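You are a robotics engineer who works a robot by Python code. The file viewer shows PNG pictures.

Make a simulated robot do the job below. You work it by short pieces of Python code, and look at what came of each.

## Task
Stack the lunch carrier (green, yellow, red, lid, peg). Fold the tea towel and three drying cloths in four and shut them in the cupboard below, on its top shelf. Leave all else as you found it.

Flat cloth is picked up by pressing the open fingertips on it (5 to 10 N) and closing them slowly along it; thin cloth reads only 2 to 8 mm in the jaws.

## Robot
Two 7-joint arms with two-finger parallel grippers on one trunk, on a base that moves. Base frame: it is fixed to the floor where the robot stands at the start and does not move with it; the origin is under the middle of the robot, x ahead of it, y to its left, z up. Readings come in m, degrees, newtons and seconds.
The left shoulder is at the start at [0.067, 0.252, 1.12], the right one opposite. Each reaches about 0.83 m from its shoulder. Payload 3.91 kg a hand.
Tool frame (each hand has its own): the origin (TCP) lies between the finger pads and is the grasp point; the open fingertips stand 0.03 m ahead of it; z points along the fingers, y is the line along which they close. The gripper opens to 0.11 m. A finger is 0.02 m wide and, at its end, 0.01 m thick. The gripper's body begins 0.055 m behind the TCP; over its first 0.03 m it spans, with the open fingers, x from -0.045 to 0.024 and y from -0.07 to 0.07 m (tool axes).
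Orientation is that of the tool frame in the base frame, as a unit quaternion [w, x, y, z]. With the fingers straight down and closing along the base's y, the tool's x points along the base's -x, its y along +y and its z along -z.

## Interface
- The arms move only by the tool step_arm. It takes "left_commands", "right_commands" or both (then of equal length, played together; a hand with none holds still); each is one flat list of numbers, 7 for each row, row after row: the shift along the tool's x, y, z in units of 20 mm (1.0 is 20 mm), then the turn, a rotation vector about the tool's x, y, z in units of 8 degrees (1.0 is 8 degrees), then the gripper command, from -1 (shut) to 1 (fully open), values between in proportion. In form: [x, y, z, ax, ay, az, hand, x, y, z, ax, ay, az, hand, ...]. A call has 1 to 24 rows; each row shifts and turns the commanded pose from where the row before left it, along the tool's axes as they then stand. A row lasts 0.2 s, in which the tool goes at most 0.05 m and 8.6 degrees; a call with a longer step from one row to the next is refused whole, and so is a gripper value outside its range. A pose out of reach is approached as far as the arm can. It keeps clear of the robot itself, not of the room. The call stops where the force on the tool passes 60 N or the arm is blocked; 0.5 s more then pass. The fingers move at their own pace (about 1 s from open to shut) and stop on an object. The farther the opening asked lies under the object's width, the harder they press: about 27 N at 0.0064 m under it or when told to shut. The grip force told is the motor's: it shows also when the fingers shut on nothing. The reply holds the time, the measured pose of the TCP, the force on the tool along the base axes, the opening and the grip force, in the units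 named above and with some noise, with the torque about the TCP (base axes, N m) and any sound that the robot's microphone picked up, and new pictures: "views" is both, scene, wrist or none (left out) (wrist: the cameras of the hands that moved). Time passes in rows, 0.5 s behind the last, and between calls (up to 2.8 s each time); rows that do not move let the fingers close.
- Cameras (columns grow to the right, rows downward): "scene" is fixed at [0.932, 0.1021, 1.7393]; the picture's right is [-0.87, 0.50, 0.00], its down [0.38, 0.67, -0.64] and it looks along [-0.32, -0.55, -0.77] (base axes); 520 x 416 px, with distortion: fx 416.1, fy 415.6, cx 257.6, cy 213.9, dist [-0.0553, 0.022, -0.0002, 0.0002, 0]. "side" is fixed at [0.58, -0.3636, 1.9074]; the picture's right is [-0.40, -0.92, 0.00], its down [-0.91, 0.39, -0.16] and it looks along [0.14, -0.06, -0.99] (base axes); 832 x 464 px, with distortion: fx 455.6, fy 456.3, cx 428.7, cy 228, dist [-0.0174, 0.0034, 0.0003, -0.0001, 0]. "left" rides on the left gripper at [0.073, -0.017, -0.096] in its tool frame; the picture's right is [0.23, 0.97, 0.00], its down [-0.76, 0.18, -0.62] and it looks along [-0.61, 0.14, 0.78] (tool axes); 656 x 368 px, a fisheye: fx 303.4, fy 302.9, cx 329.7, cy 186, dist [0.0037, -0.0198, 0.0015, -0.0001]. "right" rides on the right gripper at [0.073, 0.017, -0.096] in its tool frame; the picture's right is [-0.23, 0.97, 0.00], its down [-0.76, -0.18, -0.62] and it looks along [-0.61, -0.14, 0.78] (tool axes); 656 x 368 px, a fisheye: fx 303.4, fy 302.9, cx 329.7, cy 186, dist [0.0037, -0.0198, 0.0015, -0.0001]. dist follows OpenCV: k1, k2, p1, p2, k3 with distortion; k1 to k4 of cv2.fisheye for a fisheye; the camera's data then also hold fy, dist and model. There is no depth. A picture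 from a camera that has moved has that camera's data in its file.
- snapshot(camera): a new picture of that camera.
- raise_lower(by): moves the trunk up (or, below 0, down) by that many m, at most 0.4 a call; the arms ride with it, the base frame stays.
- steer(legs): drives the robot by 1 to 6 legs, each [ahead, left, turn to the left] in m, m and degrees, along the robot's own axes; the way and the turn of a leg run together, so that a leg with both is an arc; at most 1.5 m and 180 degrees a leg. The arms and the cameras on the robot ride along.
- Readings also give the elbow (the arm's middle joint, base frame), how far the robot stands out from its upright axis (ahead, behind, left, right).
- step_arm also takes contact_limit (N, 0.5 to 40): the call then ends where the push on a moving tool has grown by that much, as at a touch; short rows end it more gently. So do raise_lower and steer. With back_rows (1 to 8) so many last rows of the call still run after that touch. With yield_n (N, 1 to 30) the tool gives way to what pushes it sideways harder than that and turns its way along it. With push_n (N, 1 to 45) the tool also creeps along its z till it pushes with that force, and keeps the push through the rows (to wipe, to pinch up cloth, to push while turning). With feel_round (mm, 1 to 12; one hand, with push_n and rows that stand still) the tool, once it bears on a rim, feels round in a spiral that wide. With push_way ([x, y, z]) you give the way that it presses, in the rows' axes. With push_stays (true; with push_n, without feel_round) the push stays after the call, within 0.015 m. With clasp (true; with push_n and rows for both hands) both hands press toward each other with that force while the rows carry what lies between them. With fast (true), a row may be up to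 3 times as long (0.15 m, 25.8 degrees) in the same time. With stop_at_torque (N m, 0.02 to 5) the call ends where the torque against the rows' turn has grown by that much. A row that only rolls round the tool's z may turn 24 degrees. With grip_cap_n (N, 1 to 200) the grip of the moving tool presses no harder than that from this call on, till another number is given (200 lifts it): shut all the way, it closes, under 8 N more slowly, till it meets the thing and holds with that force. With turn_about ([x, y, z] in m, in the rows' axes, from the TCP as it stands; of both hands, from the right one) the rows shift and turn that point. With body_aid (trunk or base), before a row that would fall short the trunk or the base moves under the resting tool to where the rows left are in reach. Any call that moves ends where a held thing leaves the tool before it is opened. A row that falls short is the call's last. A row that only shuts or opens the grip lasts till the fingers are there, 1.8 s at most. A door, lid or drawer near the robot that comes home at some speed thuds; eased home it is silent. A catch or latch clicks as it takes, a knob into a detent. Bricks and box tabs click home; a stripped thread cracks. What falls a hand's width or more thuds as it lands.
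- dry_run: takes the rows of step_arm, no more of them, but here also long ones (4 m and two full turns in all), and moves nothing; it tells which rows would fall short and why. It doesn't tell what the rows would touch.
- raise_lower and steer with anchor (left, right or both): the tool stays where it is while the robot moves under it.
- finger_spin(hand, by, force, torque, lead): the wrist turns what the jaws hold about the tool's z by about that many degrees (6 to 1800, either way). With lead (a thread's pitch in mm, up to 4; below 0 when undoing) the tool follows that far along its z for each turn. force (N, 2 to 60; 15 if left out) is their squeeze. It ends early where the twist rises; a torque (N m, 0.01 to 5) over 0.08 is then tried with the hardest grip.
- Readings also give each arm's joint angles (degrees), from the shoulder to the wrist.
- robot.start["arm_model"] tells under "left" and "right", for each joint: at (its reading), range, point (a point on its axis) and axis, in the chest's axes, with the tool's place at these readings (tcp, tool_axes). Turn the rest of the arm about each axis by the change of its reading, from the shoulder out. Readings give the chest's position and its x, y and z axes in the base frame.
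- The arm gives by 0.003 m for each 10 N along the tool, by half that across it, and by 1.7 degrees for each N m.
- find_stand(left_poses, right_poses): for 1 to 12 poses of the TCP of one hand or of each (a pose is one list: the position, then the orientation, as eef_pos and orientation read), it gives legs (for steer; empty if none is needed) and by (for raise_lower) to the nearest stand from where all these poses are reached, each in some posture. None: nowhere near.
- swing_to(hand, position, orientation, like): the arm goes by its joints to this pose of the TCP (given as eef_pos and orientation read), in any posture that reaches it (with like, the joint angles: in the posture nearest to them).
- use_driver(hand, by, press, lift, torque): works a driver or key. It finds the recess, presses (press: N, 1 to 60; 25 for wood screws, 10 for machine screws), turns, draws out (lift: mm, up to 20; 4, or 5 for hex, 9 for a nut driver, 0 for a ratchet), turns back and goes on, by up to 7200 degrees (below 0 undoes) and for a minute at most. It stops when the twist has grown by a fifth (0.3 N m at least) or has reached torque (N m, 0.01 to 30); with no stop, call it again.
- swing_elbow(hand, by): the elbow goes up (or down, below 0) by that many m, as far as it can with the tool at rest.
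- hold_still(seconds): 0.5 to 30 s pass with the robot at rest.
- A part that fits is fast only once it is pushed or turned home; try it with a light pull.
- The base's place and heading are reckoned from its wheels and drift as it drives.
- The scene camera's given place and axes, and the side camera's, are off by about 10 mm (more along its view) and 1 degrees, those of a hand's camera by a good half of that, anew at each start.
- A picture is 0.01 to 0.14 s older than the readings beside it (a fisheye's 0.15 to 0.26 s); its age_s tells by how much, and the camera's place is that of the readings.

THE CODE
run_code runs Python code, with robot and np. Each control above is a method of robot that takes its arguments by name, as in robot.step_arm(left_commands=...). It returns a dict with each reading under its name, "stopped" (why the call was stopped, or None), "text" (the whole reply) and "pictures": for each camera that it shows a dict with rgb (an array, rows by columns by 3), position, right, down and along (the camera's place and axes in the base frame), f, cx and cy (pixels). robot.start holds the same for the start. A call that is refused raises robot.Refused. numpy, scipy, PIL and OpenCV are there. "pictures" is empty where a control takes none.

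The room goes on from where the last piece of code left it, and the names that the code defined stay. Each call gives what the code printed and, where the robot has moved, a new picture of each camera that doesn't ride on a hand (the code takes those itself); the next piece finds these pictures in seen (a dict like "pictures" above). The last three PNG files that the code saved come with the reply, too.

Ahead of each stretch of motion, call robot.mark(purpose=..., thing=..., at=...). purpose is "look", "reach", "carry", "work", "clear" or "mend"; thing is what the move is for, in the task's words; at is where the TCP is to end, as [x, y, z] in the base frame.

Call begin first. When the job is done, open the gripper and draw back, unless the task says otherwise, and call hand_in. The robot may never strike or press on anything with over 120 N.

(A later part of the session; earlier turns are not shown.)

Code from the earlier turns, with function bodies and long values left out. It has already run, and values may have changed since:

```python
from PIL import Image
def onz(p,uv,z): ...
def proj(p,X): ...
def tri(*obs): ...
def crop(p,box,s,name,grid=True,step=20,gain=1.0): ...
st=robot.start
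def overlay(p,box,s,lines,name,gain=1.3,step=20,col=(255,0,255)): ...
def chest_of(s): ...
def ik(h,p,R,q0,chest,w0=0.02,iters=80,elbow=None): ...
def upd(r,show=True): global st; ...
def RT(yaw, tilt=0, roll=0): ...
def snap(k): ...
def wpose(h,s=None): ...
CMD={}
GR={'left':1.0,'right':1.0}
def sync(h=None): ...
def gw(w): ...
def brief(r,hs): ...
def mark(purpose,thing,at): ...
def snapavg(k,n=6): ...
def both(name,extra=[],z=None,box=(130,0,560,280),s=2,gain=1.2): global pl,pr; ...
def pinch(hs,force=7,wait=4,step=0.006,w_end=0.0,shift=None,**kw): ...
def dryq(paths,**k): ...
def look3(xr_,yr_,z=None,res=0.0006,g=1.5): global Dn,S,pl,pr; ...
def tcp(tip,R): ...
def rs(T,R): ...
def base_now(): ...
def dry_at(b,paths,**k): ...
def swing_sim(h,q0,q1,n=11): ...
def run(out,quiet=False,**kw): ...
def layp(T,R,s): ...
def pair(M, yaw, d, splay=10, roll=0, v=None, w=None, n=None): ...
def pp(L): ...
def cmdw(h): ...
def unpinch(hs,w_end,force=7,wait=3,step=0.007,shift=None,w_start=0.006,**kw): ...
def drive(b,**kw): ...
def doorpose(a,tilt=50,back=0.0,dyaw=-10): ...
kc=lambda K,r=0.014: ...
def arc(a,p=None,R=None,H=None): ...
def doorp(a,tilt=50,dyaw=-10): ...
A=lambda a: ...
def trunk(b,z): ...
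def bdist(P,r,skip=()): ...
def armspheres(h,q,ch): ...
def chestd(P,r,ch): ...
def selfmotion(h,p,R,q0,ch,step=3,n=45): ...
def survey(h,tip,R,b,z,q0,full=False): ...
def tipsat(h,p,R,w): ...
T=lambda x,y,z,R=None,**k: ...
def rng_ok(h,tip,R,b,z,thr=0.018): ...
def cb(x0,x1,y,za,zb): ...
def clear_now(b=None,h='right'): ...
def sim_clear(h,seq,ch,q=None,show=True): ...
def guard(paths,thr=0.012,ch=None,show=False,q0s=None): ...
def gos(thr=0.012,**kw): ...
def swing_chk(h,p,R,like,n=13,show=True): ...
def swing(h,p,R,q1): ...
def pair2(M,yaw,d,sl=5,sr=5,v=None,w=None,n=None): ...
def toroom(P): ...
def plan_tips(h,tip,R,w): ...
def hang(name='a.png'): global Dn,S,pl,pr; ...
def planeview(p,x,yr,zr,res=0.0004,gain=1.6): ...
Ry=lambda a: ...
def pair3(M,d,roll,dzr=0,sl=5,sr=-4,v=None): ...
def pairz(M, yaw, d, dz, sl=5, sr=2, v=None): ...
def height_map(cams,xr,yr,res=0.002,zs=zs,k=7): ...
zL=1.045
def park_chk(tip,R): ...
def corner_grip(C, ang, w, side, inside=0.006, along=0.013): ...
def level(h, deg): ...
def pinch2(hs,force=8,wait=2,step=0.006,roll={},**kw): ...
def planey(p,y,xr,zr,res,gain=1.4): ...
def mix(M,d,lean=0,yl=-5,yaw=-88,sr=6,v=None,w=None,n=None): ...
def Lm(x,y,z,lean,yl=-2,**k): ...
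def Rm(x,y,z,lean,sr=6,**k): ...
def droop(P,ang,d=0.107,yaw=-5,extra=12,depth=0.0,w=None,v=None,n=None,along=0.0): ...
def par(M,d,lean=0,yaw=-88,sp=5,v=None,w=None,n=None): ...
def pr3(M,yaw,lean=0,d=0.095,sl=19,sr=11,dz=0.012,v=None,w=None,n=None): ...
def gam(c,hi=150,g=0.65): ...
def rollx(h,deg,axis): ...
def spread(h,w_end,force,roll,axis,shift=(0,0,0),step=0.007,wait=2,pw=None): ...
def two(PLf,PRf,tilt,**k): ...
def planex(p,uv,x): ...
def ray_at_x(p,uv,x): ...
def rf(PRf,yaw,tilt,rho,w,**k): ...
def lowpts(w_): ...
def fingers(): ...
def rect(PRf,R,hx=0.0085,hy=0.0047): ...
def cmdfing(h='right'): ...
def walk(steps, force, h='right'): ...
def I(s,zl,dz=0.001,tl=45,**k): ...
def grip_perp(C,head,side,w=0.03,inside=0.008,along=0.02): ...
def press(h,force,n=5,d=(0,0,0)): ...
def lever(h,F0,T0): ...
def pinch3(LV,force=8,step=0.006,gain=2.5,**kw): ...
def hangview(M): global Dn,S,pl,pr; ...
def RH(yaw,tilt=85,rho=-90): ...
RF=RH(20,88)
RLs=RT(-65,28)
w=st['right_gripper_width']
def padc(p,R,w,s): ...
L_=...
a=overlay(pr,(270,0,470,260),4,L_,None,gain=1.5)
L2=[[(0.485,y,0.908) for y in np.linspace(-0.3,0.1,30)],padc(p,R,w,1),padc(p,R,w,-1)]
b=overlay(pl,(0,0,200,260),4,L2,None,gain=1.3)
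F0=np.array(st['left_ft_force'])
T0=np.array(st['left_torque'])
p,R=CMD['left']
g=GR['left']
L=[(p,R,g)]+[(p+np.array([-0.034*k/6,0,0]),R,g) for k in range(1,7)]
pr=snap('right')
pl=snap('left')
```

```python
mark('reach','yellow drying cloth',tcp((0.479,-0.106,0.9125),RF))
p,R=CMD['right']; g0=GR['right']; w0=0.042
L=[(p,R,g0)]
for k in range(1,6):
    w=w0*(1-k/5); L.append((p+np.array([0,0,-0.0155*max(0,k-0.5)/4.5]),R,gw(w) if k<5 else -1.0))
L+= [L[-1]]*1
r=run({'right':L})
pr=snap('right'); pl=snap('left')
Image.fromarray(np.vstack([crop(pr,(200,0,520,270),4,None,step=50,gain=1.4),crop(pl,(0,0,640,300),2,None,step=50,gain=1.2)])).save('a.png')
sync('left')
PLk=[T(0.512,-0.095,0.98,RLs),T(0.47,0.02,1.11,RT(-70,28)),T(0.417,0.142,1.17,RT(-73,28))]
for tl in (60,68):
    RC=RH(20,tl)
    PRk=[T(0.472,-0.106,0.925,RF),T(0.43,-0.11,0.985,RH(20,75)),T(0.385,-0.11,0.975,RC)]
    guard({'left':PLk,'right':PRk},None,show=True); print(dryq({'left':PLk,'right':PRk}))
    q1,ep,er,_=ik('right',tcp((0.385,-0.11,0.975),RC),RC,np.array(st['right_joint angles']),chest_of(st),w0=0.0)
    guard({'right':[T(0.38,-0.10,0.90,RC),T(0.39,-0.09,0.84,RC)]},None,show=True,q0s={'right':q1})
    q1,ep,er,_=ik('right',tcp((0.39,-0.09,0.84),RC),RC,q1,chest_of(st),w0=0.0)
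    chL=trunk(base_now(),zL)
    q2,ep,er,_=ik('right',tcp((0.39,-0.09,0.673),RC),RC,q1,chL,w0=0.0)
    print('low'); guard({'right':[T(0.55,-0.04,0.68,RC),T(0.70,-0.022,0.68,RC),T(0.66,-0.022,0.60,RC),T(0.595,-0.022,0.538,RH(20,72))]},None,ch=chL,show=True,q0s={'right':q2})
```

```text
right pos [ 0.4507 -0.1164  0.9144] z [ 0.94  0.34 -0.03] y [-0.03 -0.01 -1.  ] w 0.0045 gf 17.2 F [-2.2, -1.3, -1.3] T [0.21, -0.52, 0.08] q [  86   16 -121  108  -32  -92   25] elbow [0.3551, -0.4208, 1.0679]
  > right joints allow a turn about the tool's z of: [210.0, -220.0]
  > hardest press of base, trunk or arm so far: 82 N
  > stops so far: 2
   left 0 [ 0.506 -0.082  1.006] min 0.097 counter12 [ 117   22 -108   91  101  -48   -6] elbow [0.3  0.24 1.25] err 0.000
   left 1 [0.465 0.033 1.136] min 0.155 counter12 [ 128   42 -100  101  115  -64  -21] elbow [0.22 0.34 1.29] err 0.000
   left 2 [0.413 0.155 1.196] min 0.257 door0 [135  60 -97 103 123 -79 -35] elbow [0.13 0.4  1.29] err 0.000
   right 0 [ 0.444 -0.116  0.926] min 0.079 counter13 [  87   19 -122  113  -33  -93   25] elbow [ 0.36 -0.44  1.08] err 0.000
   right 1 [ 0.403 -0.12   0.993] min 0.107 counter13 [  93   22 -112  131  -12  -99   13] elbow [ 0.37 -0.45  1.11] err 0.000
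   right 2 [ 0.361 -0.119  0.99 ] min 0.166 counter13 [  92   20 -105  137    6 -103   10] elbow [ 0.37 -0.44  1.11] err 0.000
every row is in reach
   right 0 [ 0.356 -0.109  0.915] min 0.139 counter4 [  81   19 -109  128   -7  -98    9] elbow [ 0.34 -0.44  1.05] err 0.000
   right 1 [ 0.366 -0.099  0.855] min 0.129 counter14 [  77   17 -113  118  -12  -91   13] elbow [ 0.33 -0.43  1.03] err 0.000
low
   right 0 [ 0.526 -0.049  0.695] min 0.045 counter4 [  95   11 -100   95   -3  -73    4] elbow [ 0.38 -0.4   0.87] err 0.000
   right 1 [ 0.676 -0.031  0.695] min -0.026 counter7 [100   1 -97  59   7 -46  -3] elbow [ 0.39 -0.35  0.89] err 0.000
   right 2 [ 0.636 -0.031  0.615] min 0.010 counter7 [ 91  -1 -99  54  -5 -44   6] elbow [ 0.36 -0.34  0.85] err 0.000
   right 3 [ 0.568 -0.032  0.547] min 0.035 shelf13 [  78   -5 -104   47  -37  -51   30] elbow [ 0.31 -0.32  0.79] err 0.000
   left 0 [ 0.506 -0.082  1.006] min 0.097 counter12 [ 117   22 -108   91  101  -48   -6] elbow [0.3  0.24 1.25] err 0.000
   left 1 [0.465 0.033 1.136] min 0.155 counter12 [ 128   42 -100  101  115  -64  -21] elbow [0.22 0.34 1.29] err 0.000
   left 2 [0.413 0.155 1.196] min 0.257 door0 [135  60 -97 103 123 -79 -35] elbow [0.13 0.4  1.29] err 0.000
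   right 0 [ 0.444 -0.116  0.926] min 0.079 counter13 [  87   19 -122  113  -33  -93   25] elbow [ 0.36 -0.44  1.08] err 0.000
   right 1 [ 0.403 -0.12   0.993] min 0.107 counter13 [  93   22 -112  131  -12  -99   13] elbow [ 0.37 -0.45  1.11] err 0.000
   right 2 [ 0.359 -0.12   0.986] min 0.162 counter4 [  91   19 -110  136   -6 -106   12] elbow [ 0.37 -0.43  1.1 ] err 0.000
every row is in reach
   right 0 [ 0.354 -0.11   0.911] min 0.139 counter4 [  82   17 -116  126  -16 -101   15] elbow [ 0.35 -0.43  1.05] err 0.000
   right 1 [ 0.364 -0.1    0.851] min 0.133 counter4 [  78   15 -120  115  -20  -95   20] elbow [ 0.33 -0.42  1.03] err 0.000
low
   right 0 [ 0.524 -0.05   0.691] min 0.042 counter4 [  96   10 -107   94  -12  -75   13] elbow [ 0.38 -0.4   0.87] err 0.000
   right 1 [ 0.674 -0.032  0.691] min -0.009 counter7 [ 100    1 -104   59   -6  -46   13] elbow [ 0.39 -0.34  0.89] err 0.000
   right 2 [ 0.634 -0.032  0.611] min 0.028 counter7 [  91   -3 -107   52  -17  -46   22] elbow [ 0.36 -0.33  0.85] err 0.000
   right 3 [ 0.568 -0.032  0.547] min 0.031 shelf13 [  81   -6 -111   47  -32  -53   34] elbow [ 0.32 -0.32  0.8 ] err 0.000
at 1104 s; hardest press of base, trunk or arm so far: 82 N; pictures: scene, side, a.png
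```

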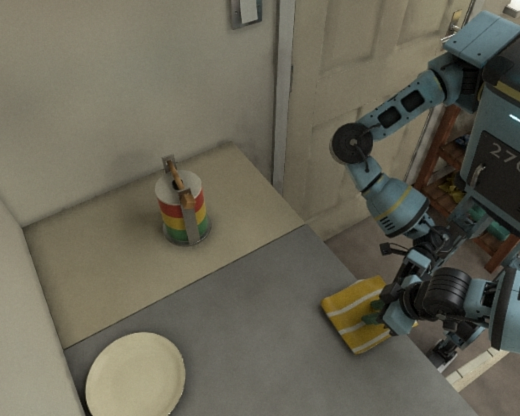

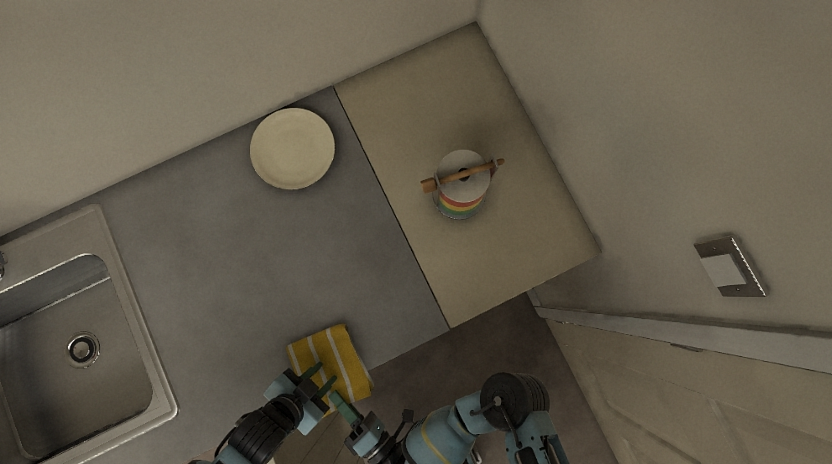

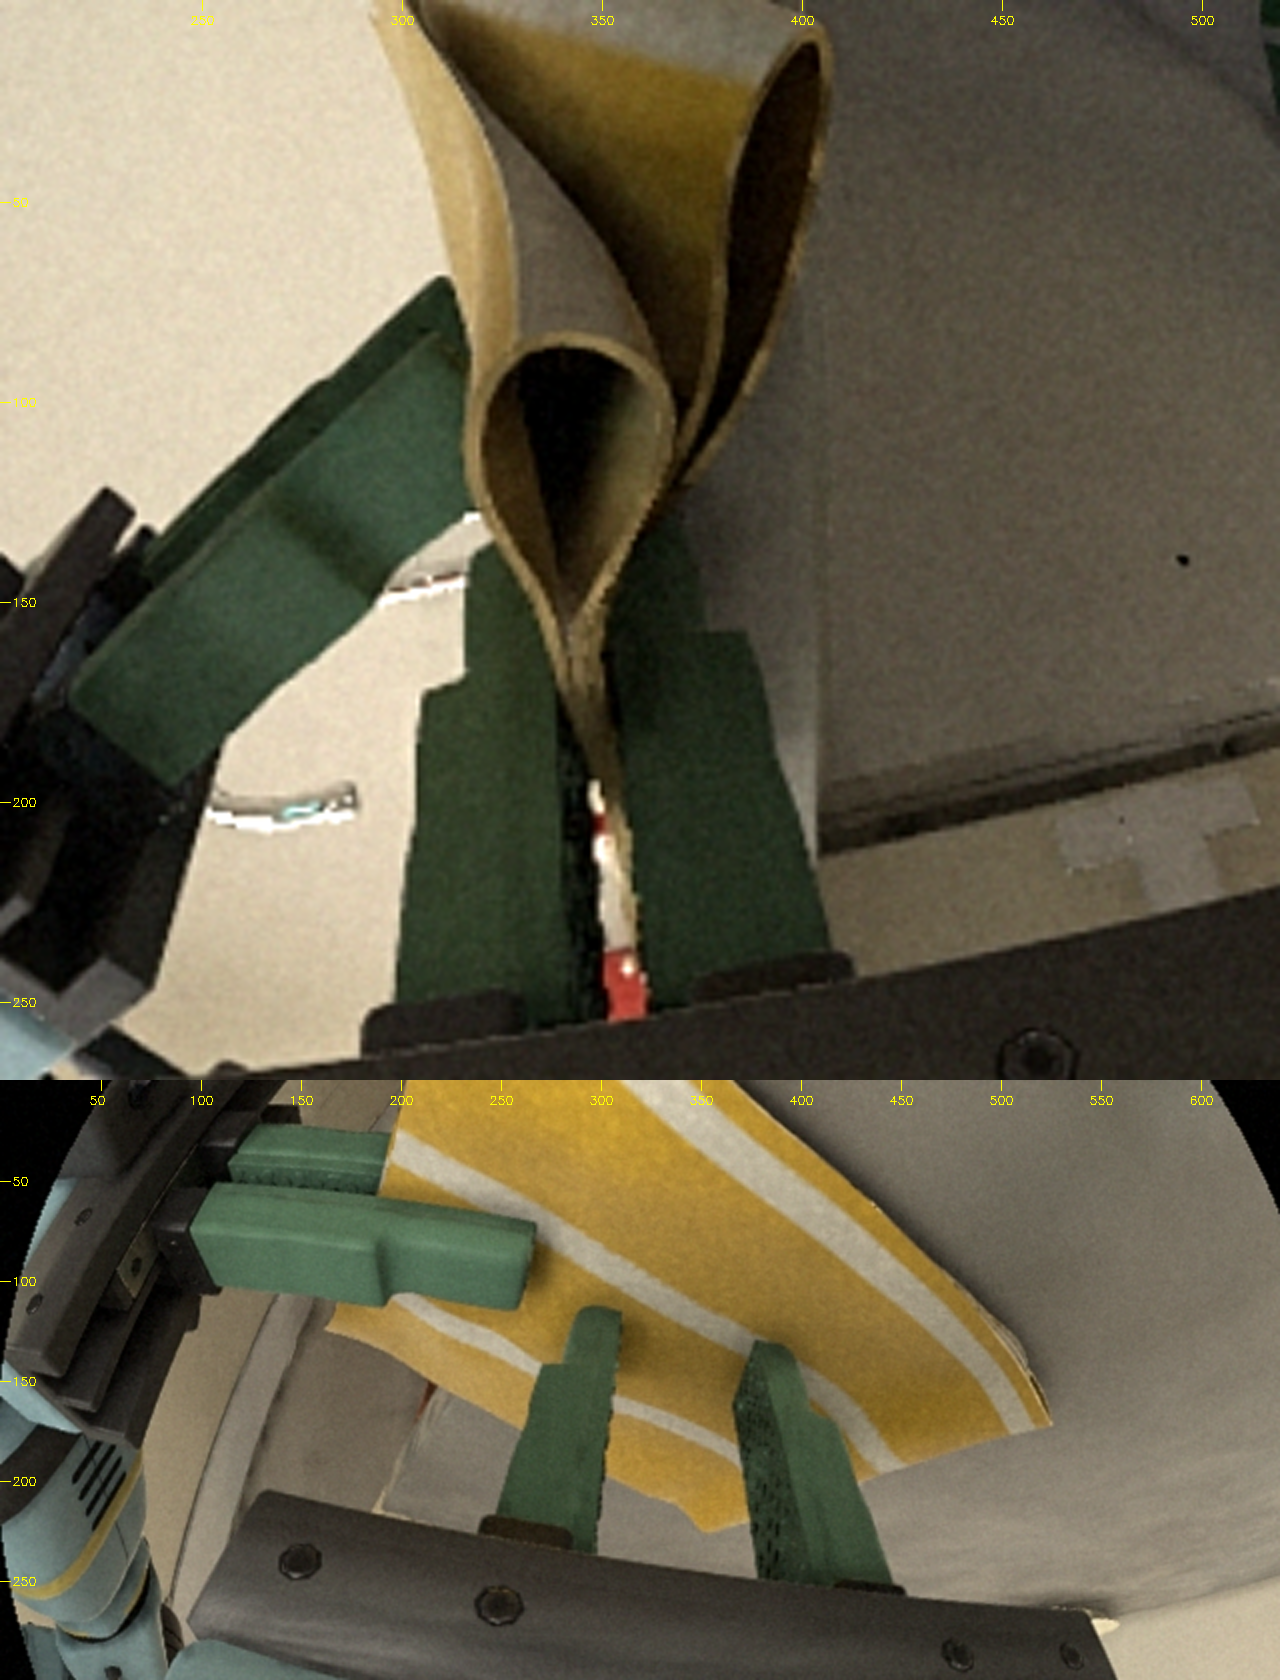

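```python
q1=np.array(st['right_joint angles'])
for yaw in (15,22):
  for tl in (72,80):
    RC=RH(yaw,tl)
    qa,ep,er,_=ik('right',tcp((0.39,-0.09,0.84),RC),RC,q1,chest_of(st),w0=0.0)
    q2,ep,er,_=ik('right',tcp((0.39,-0.09,0.673),RC),RC,qa,chL,w0=0.0)
    print('yaw',yaw,'tilt',tl); guard({'right':[T(0.55,-0.04,0.668,RC),T(0.665,-0.022,0.665,RC),T(0.635,-0.022,0.595,RC),T(0.56,-0.022,0.54,RC),T(0.60,-0.022,0.54,RC)]},None,ch=chL,show=True,q0s={'right':q2})
    print('   ',rng_ok('right',(0.665,-0.022,0.665),RC,base_now(),zL))
```

```text
yaw 15 tilt 72
   right 0 [ 0.522 -0.047  0.677] min 0.053 counter4 [  93    6 -108   89  -17  -80   17] elbow [ 0.37 -0.38  0.85] err 0.000
   right 1 [ 0.637 -0.029  0.674] min 0.030 counter7 [  96   -1 -106   62  -13  -58   19] elbow [ 0.38 -0.34  0.87] err 0.000
   right 2 [ 0.607 -0.029  0.604] min 0.048 shelf13 [  88   -5 -109   52  -21  -57   27] elbow [ 0.35 -0.32  0.83] err 0.000
   right 3 [ 0.532 -0.029  0.549] min 0.048 shelf13 [  80   -6 -113   53  -27  -64   31] elbow [ 0.31 -0.31  0.8 ] err 0.000
   right 4 [ 0.572 -0.029  0.549] min 0.037 shelf13 [  81   -9 -112   43  -27  -56   34] elbow [ 0.31 -0.3   0.81] err 0.000
    best 0.053 counter7 j3 -114..-39 j2 -2..-11 j4 62 elbow [ 0.39 -0.33  0.89]..[ 0.25 -0.3   0.76]
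yaw 15 tilt 80
   right 0 [ 0.521 -0.048  0.673] min 0.061 counter4 [  91    5 -112   85  -26  -82   23] elbow [ 0.37 -0.37  0.84] err 0.000
   right 1 [ 0.636 -0.03   0.67 ] min 0.051 counter7 [  94   -3 -109   58  -23  -61   28] elbow [ 0.37 -0.33  0.86] err 0.000
   right 2 [ 0.606 -0.03   0.6  ] min 0.033 shelf13 [  86   -8 -113   45  -31  -59   37] elbow [ 0.33 -0.3   0.82] err 0.000
   right 3 [ 0.531 -0.03   0.545] min 0.036 shelf13 [  77  -10 -117   43  -35  -66   40] elbow [ 0.29 -0.3   0.79] err 0.000
   right 4 [ 0.571 -0.03   0.545] min 0.032 shelf13 [  77  -15 -117   29  -36  -57   46] elbow [ 0.28 -0.27  0.8 ] err 0.000
    best 0.050 lwall13 j3 -146..-39 j2 -15..-12 j4 57 elbow [ 0.38 -0.27  0.94]..[ 0.24 -0.3   0.76]
yaw 22 tilt 72
   right 0 [ 0.524 -0.051  0.677] min 0.043 counter4 [  96    9 -112   92  -18  -73   19] elbow [ 0.38 -0.4   0.87] err 0.000
   right 1 [ 0.639 -0.033  0.674] min 0.021 counter7 [  99    3 -109   65  -15  -52   21] elbow [ 0.39 -0.36  0.88] err 0.000
   right 2 [ 0.609 -0.033  0.604] min 0.047 shelf13 [  91   -1 -112   56  -24  -51   29] elbow [ 0.36 -0.34  0.84] err 0.000
   right 3 [ 0.534 -0.033  0.549] min 0.046 shelf13 [  82   -2 -115   57  -30  -59   33] elbow [ 0.32 -0.33  0.8 ] err 0.000
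   right 4 [ 0.574 -0.033  0.549] min 0.035 shelf13 [  83   -5 -115   48  -31  -51   36] elbow [ 0.33 -0.32  0.81] err 0.000
    best 0.057 counter7 j3 -111..-32 j2 2..-11 j4 65 elbow [ 0.39 -0.35  0.89]..[ 0.24 -0.3   0.75]
yaw 22 tilt 80
   right 0 [ 0.523 -0.051  0.673] min 0.050 counter4 [  94    8 -115   88  -28  -76   25] elbow [ 0.38 -0.39  0.86] err 0.000
   right 1 [ 0.638 -0.033  0.67 ] min 0.042 counter6 [  97    1 -113   61  -26  -55   32] elbow [ 0.38 -0.35  0.87] err 0.000
   right 2 [ 0.608 -0.033  0.6  ] min 0.032 shelf13 [  88   -4 -116   49  -34  -55   40] elbow [ 0.34 -0.32  0.83] err 0.000
   right 3 [ 0.533 -0.033  0.545] min 0.034 shelf13 [  80   -6 -119   49  -39  -62   43] elbow [ 0.31 -0.32  0.79] err 0.000
   right 4 [ 0.573 -0.033  0.545] min 0.030 shelf13 [  80  -10 -120   37  -40  -55   48] elbow [ 0.3 -0.3  0.8] err 0.000
    best 0.058 counter6 j3 -134..-33 j2 -5..-11 j4 61 elbow [ 0.39 -0.31  0.92]..[ 0.23 -0.3   0.75]
at 1104 s; hardest press of base, trunk or arm so far: 82 N; pictures: none, as the robot has not moved
```

```python
RC=RH(19,75)
mark('carry','yellow drying cloth',tcp((0.405,-0.095,0.845),RC))
PLk=[T(0.512,-0.097,0.965,RLs,n=2),T(0.485,-0.03,1.07,RT(-68,28)),T(0.445,0.07,1.14,RT(-71,28)),T(0.417,0.142,1.17,RT(-73,28))]
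PRk=[T(0.479,-0.106,0.914,RF),T(0.445,-0.108,0.965,RH(20,80),v=0.12),T(0.395,-0.108,0.95,RC,v=0.10),T(0.405,-0.095,0.845,RC,v=0.15)]
print(dryq({'left':PLk,'right':PRk}))
r=gos(left=PLk,right=PRk,v=0.2)
pr=snap('right'); S=snap('scene'); Dn=snap('side')
crop(pr,(0,0,656,368),2,'a.png',step=50,gain=1.5)
u=proj(S,np.array([[0.42,-0.1,0.80]]))[0].astype(int); x0=min(u[0]-70,380); y0=min(u[1]-70,276)
u2=proj(Dn,np.array([[0.42,-0.1,0.80]]))[0].astype(int); x2=u2[0]-70; y2=min(u2[1]-70,324)
Image.fromarray(np.hstack([crop(S,(x0,y0,x0+140,y0+140),5,None,gain=1.8),crop(Dn,(x2,y2,x2+140,y2+140),5,None,gain=1.8)])).save('b.png')
```

```text
every row is in reach
clearance 0.074 right0counter13
left pos [0.4122 0.1535 1.1962] z [ 0.14 -0.44 -0.89] y [0.96 0.29 0.  ] w 0.0307 gf 0.1 F [0.4, -1.3, -0.3] T [0.13, 0.04, 0.03] q [136  62 -98 104 123 -80 -37] elbow [0.1229, 0.4081, 1.2858]
right pos [ 0.3779 -0.1053  0.8526] z [ 0.91  0.32 -0.26] y [-0.25 -0.08 -0.97] w 0.0045 gf 16.4 F [-2.4, -1.5, -4.0] T [0.24, -0.55, 0.1] q [  79   11 -123  110  -24  -97   23] elbow [0.3359, -0.3939, 1.03]
  > left joints allow a turn about the tool's z of: [140.0, -220.0]
  > right joints allow a turn about the tool's z of: [200.0, -220.0]
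  > hardest press of base, trunk or arm so far: 82 N
  > stops so far: 2
at 1108 s; hardest press of base, trunk or arm so far: 82 N; pictures: scene, side, a.png, b.png
```

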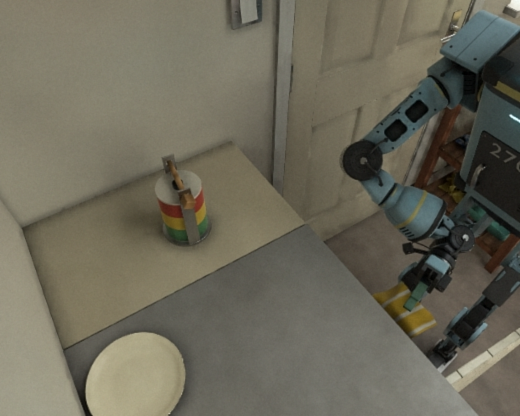

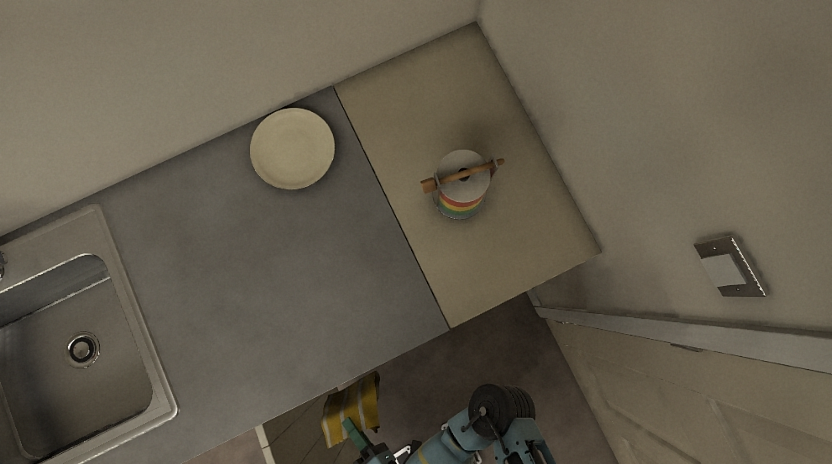

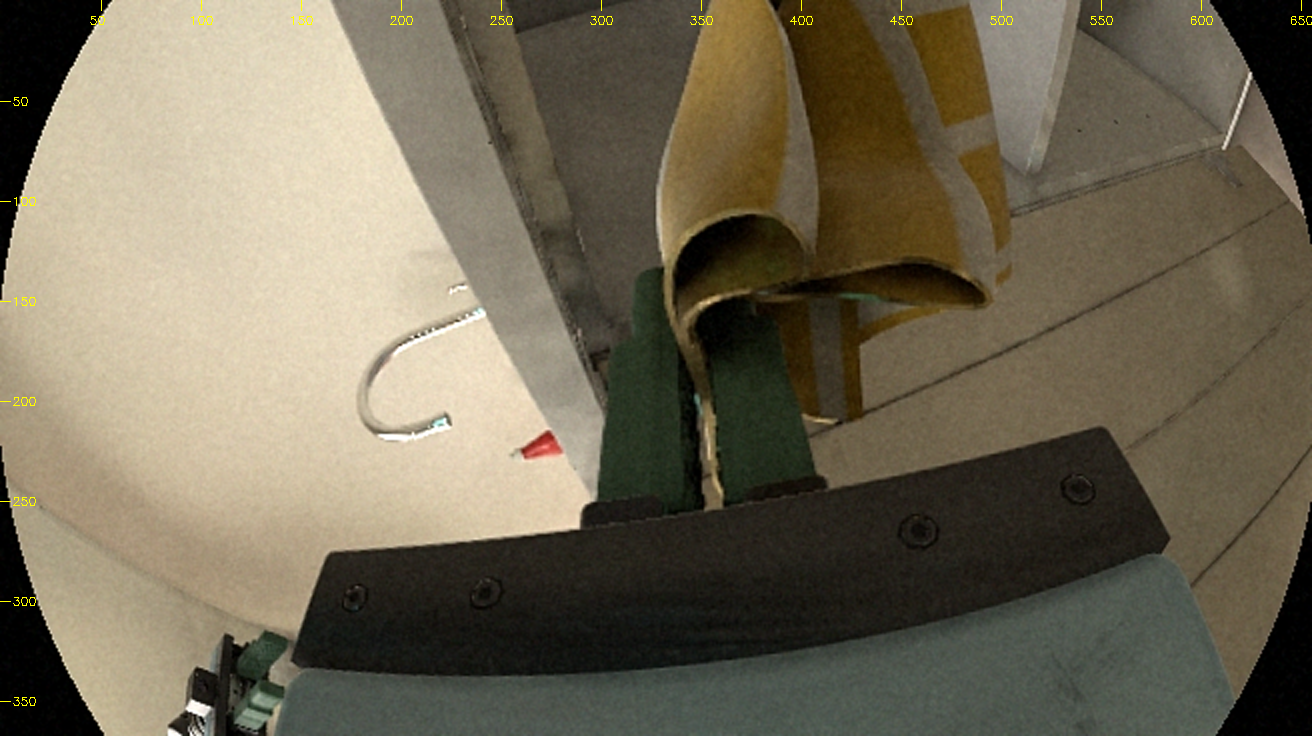

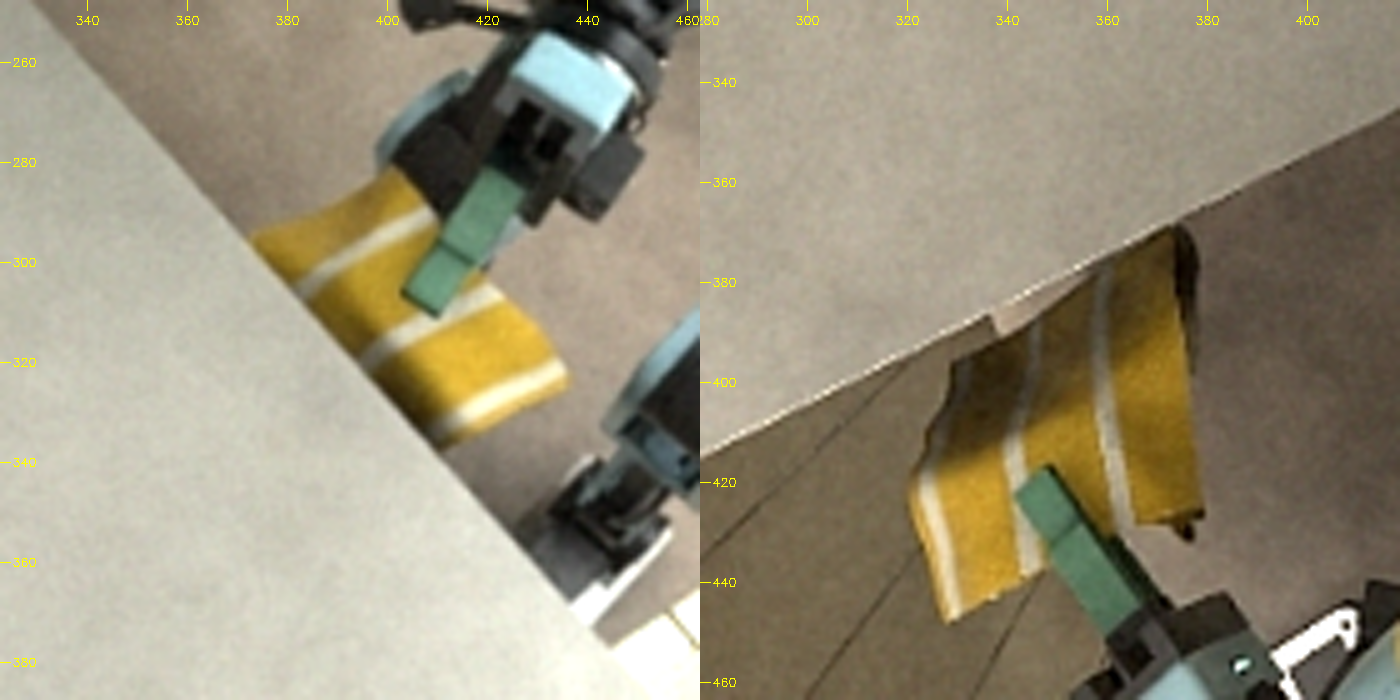

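```python
dz=float(zL-chest_of(st)[0][2])
pL,RLc=wpose('left'); qL,ep,er,_=ik('left',pL+[0,0,dz],RLc,np.array(st['left_joint angles']),chL,w0=0.0)
P_,r_=armspheres('left',qL,chL); d_=bdist(P_,r_); print(qL.round(),P_[4].round(3),d_)
assert d_[0]>0.015
mark('carry','yellow drying cloth',wpose('right')[0]+[0,0,dz])
r=robot.raise_lower(by=dz); upd(r,False); sync(); brief(r,['left','right']); print(r['stopped'],chest_of(st)[0])
pr=snap('right'); crop(pr,(0,0,656,368),2,'a.png',step=50,gain=1.5)
```

```text
[148.  67. -90. 111. 122. -83. -31.] [0.146 0.406 1.099] (np.float64(0.07876279304739534), 'door0')
left pos [0.412  0.1537 1.0279] z [ 0.14 -0.45 -0.88] y [0.96 0.29 0.  ] w 0.0307 gf 0.1 F [-0.1, -1.2, -0.3] T [0.13, -0.01, 0.07] q [ 109   59  -40  112  110 -101  -22] elbow [0.189, 0.4099, 1.0049]
right pos [ 0.378  -0.105   0.6849] z [ 0.91  0.31 -0.26] y [-0.25 -0.08 -0.97] w 0.0045 gf 16.9 F [-2.5, -1.1, -4.2] T [0.23, -0.57, 0.05] q [ 46  18 -78 115 -54 -72 -15] elbow [0.179, -0.453, 0.7179]
  > hardest press of base, trunk or arm so far: 82 N
  > stops so far: 2
None [ 0.0467 -0.1367  1.0443]
at 1111 s; hardest press of base, trunk or arm so far: 82 N; pictures: scene, side, a.png
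```

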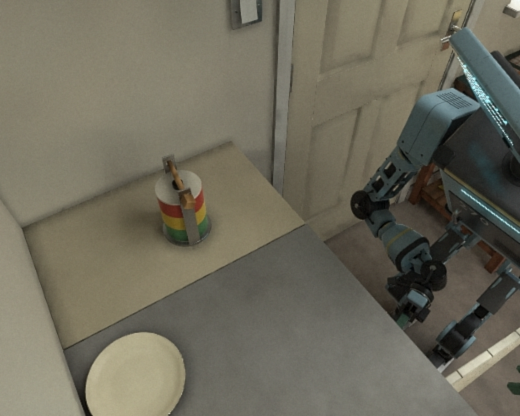

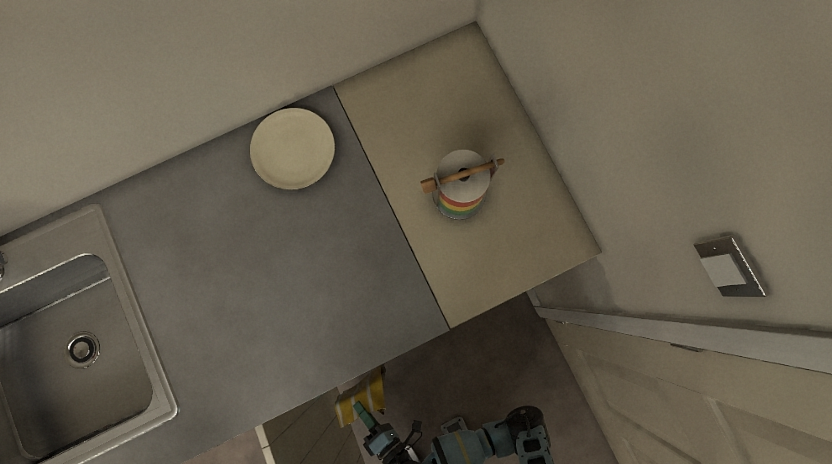

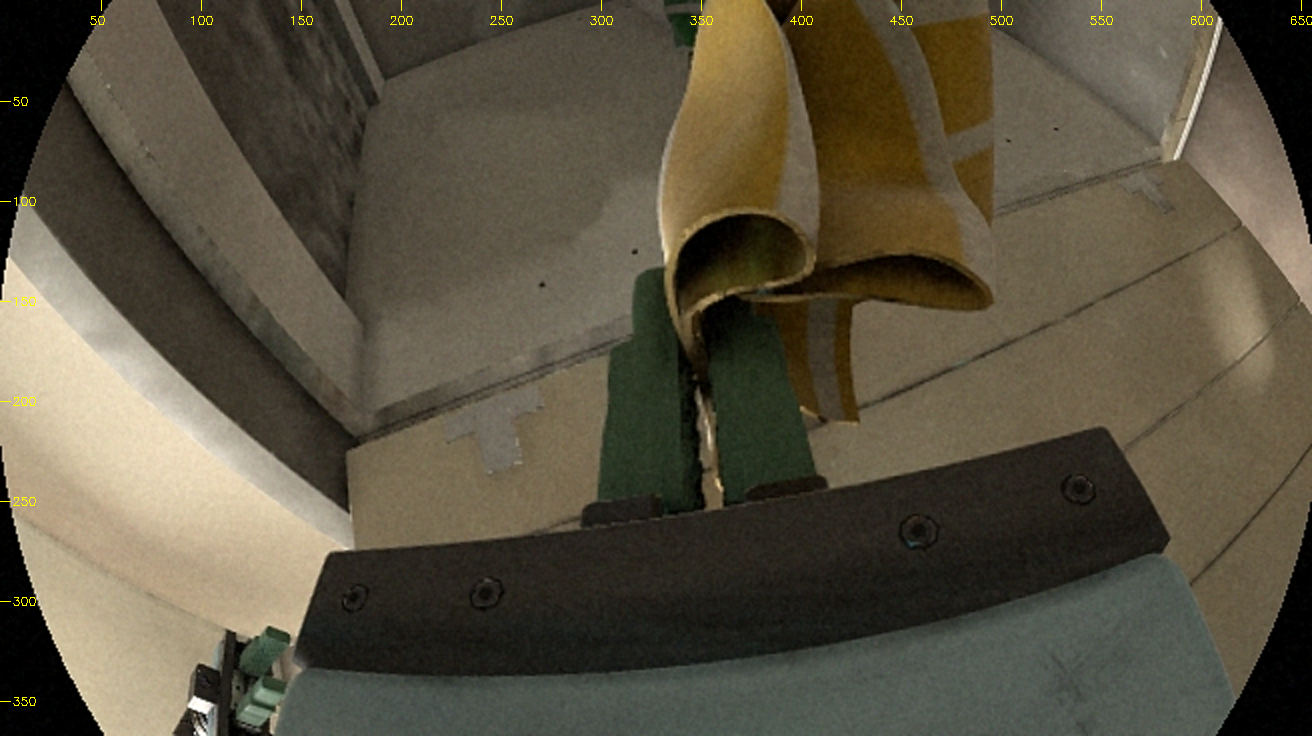

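```python
D0=Dn; D1=snapavg('side',5)
Image.fromarray(np.hstack([crop(D0,(300,350,400,460),8,None,gain=2.2,step=10),crop(D1,(300,350,400,460),8,None,gain=2.4,step=10)])).save('a.png')
for nm,uv in (('farL',(329,396)),('farR',(373,369)),('nearL',(328.5,448)),('nearR',(379,426)),('tip',(345,419))):
    print(nm,[onz(D0,np.array(uv,float),z).round(3) for z in (0.85,0.82,0.78,0.74)])
print(tri((D0,np.array([328.5,448.])),(S,np.array([436.5,323.]))))
```

```text
farL [array([ 0.464, -0.079,  0.85 ]), array([ 0.46 , -0.071,  0.82 ]), array([ 0.456, -0.06 ,  0.78 ]), array([ 0.451, -0.049,  0.74 ])]
farR [array([ 0.478, -0.191,  0.85 ]), array([ 0.475, -0.186,  0.82 ]), array([ 0.471, -0.179,  0.78 ]), array([ 0.467, -0.173,  0.74 ])]
nearL [array([ 0.363, -0.037,  0.85 ]), array([ 0.356, -0.027,  0.82 ]), array([ 0.348, -0.015,  0.78 ]), array([ 0.34 , -0.002,  0.74 ])]
nearR [array([ 0.361, -0.156,  0.85 ]), array([ 0.354, -0.15 ,  0.82 ]), array([ 0.346, -0.142,  0.78 ]), array([ 0.337, -0.134,  0.74 ])]
tip [array([ 0.404, -0.093,  0.85 ]), array([ 0.399, -0.085,  0.82 ]), array([ 0.393, -0.075,  0.78 ]), array([ 0.386, -0.064,  0.74 ])]
(array([ 0.3596, -0.0319,  0.8343]), [0.0002, 0.0002])
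at 1111 s; hardest press of base, trunk or arm so far: 82 N; pictures: a.png
```

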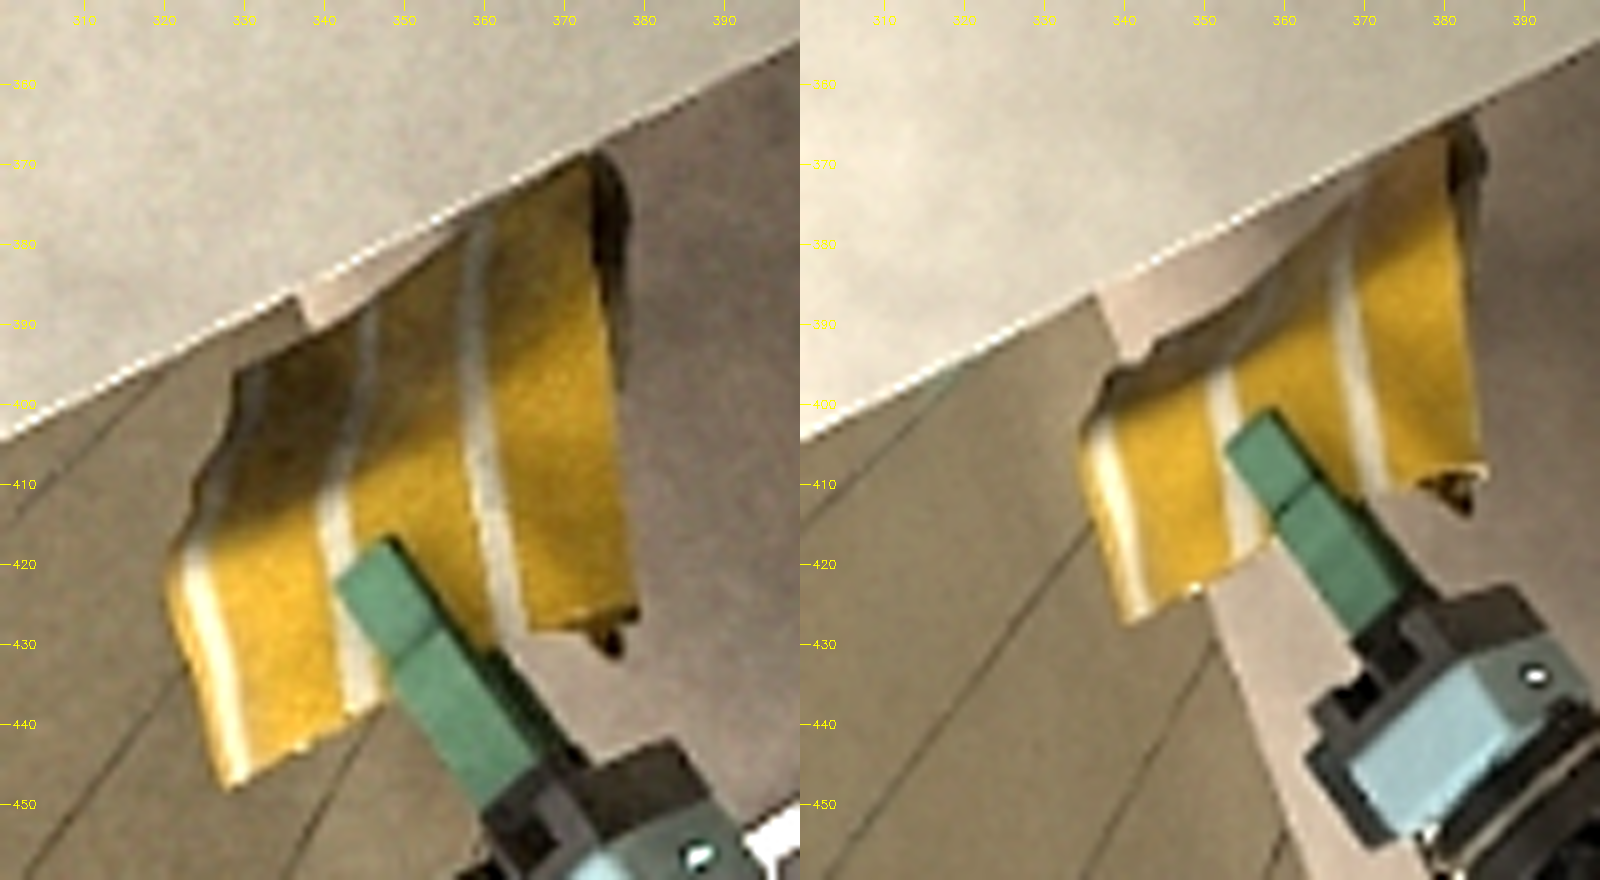

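```python
PI=[T(0.52,-0.04,0.678,RC),T(0.625,-0.02,0.668,RC),T(0.625,-0.02,0.635,RC,v=0.08),T(0.592,-0.02,0.597,RC,v=0.08),T(0.566,-0.02,0.565,RC,v=0.08),T(0.553,-0.02,0.545,RC,v=0.06)]
print(guard({'right':PI+[T(0.595,-0.02,0.543,RC)]},None,show=True)); print(dryq({'right':PI+[T(0.595,-0.02,0.543,RC)]}))
```

```text
right 0 [ 0.493 -0.049  0.686] min 0.093 door14 [ 58  12 -71  98 -43 -62 -14] elbow [ 0.24 -0.41  0.74] err 0.000
   right 1 [ 0.598 -0.029  0.676] min 0.069 lwall14 [ 68   5 -67  76 -39 -49 -10] elbow [ 0.29 -0.36  0.76] err 0.000
   right 2 [ 0.598 -0.029  0.643] min 0.069 lwall14 [ 67   4 -68  70 -45 -46  -3] elbow [ 0.28 -0.36  0.76] err 0.000
   right 3 [ 0.565 -0.029  0.605] min 0.068 lwall14 [ 63   3 -70  67 -52 -46   3] elbow [ 0.26 -0.35  0.75] err 0.000
   right 4 [ 0.539 -0.029  0.573] min 0.070 shelf13 [ 60   2 -71  64 -59 -47  10] elbow [ 0.25 -0.35  0.74] err 0.000
   right 5 [ 0.526 -0.029  0.553] min 0.074 door14 [ 59   1 -73  60 -63 -47  14] elbow [ 0.24 -0.34  0.73] err 0.000
   right 6 [ 0.568 -0.029  0.551] min 0.040 shelf13 [ 64  -2 -72  50 -64 -42  20] elbow [ 0.26 -0.32  0.75] err 0.000
(np.float64(0.03956045715454721), 'right6shelf13')
every row is in reach
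at 1111 s; hardest press of base, trunk or arm so far: 82 N; pictures: scene, side
```

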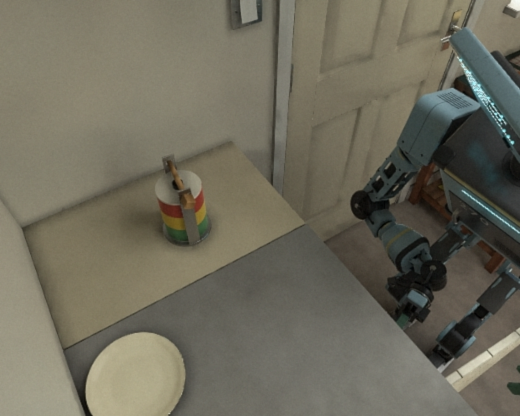

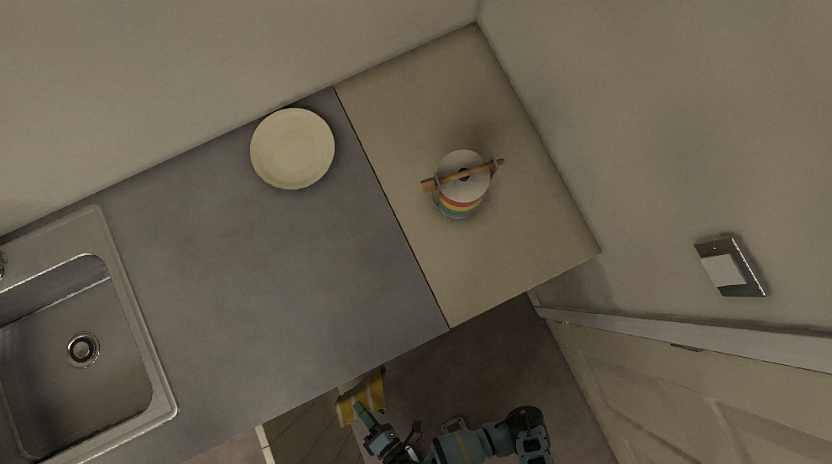

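```python
mark('carry','yellow drying cloth',PI[-1]['p'])
r=gos(right=PI,v=0.15)
pr=snap('right'); crop(pr,(0,0,656,368),2,'a.png',step=50,gain=1.5)
overlay(pr,(220,0,520,260),4,[[(0.562,y,0.523) for y in np.linspace(-0.15,0.066,12)],[(x,0.066,0.523) for x in np.linspace(0.56,0.9,12)]],'b.png',gain=1.6)
```

```text
clearance 0.068 right3lwall14
right pos [ 0.525  -0.0295  0.5517] z [ 0.91  0.32 -0.26] y [-0.24 -0.08 -0.97] w 0.0045 gf 16.5 F [-2.2, -1.4, -3.9] T [0.25, -0.56, 0.1] q [ 59  -3 -73  57 -64 -47  15] elbow [0.235, -0.324, 0.738]
  > right joints allow a turn about the tool's z of: [160.0, -220.0]
  > hardest press of base, trunk or arm so far: 82 N
  > stops so far: 2
at 1116 s; hardest press of base, trunk or arm so far: 82 N; pictures: scene, side, a.png, b.png
```

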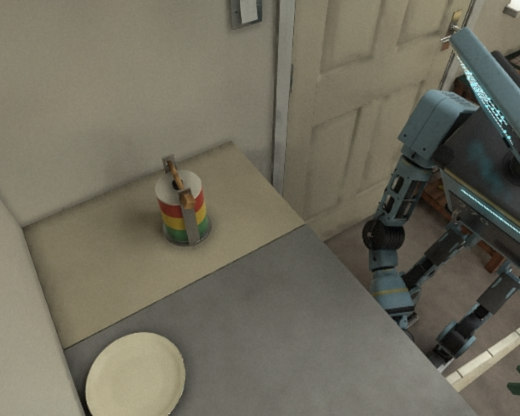

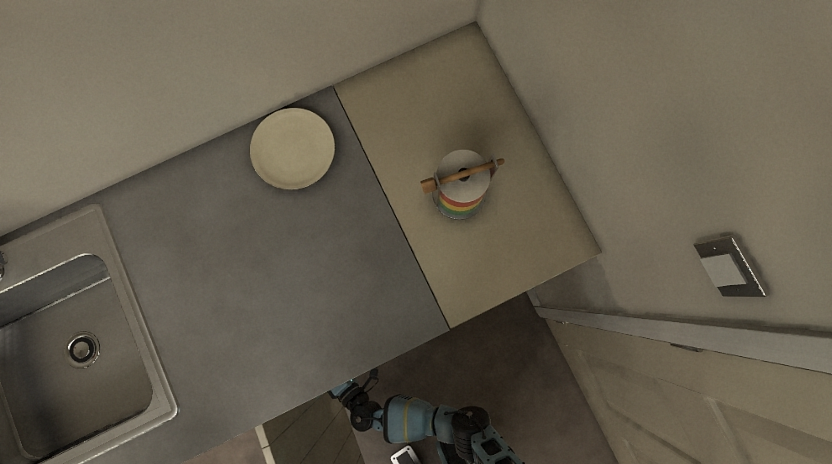

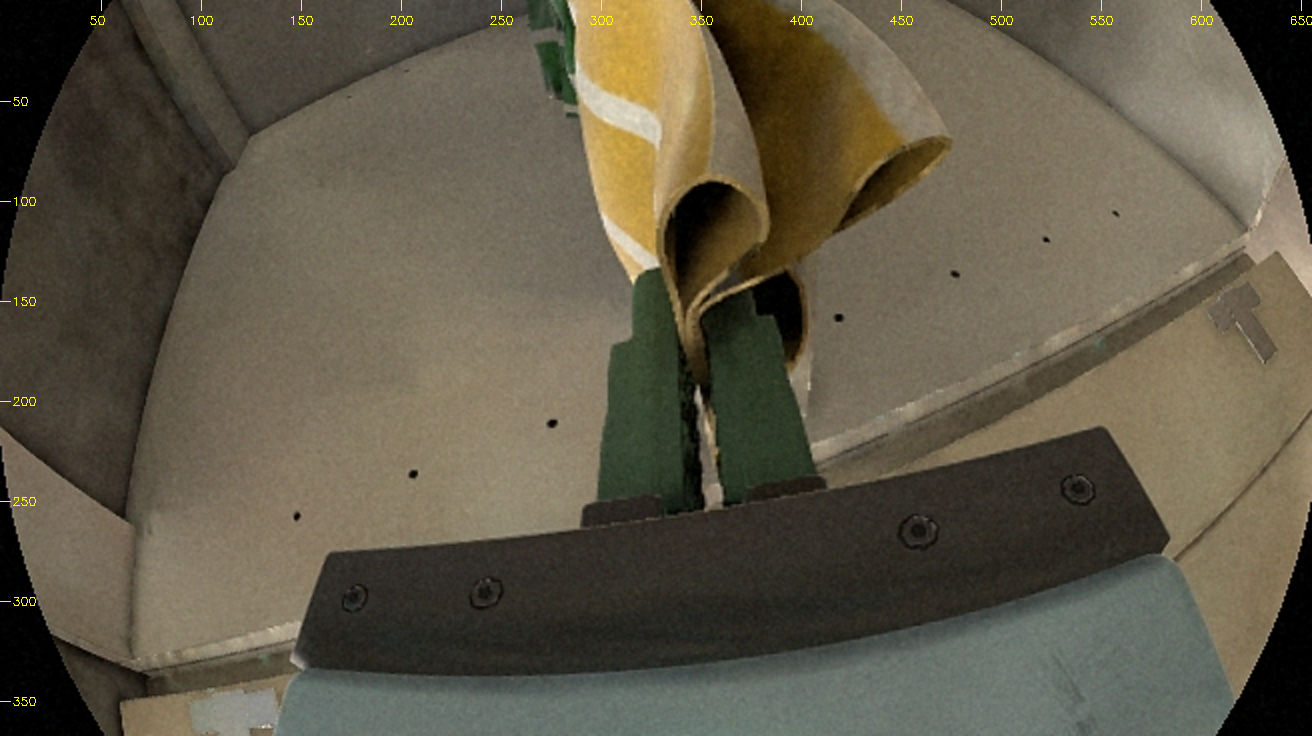

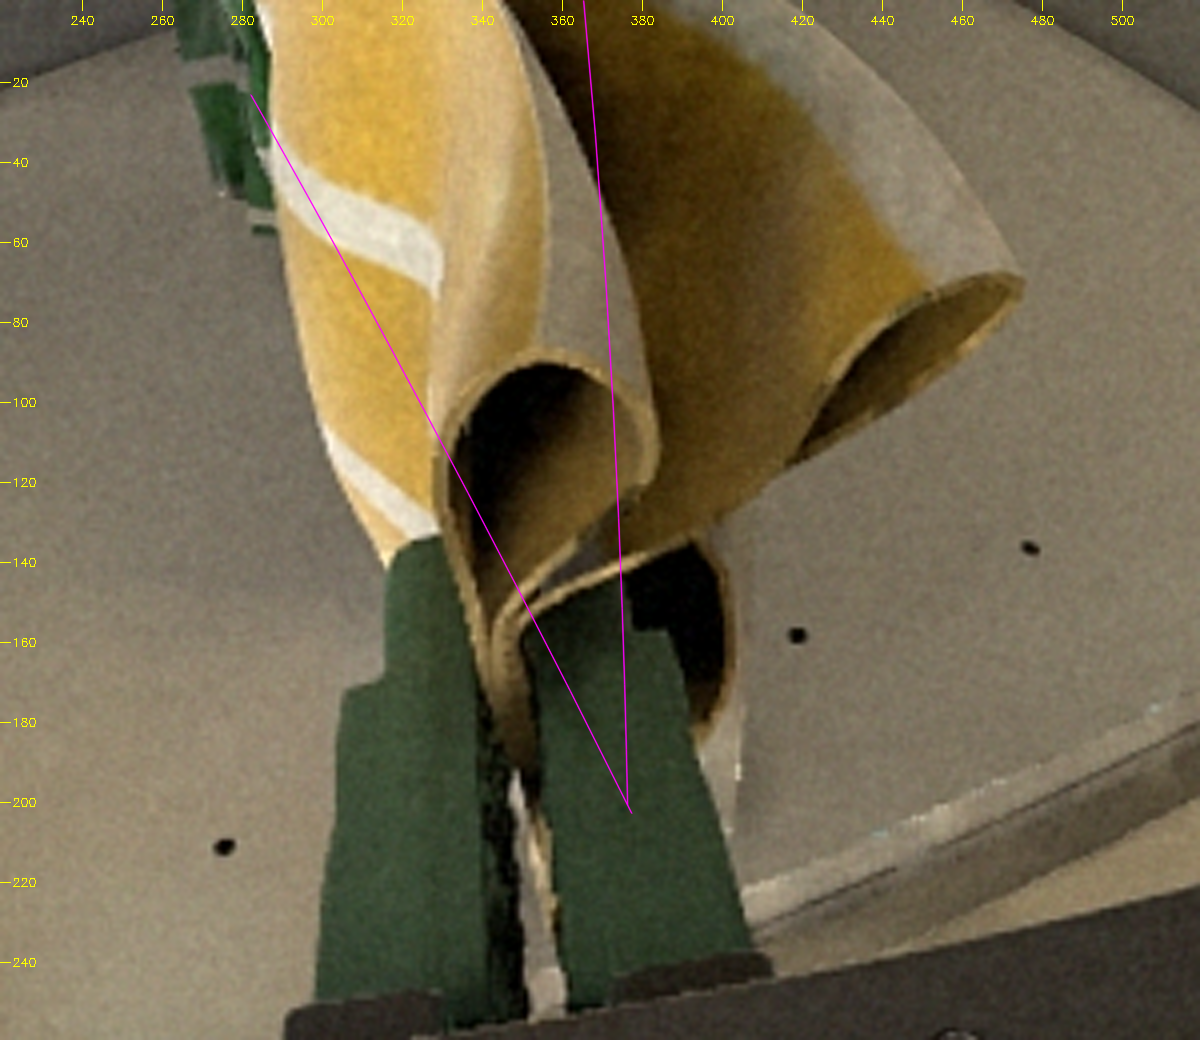

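```python
pr=snapavg('right',4)
for uv in ((283,58),(275,48),(265,5)): print(uv,[onz(pr,np.array(uv,float),z).round(3) for z in (0.526,0.535)])
for uv in ((405,190),(406,222),(404,140)): print('underside',uv,ray_at_x(pr,uv,0.562))
overlay(pr,(330,120,450,260),8,[[(0.562,y,z) for y in np.linspace(-0.15,0.066,12)] for z in (0.523,0.505)],'b.png',gain=1.8,step=10)
```

```text
(283, 58) [array([1.06 , 0.223, 0.526]), array([0.926, 0.144, 0.535])]
(275, 48) [array([1.272, 0.306, 0.526]), array([1.091, 0.208, 0.535])]
(265, 5) [array([1.138, 0.114, 0.526]), array([0.986, 0.058, 0.535])]
underside (405, 190) [0.562  0.0665 0.4986]
underside (406, 222) [0.562  0.1285 0.4925]
underside (404, 140) [0.562  0.0057 0.5035]
at 1116 s; hardest press of base, trunk or arm so far: 82 N; pictures: b.png
```

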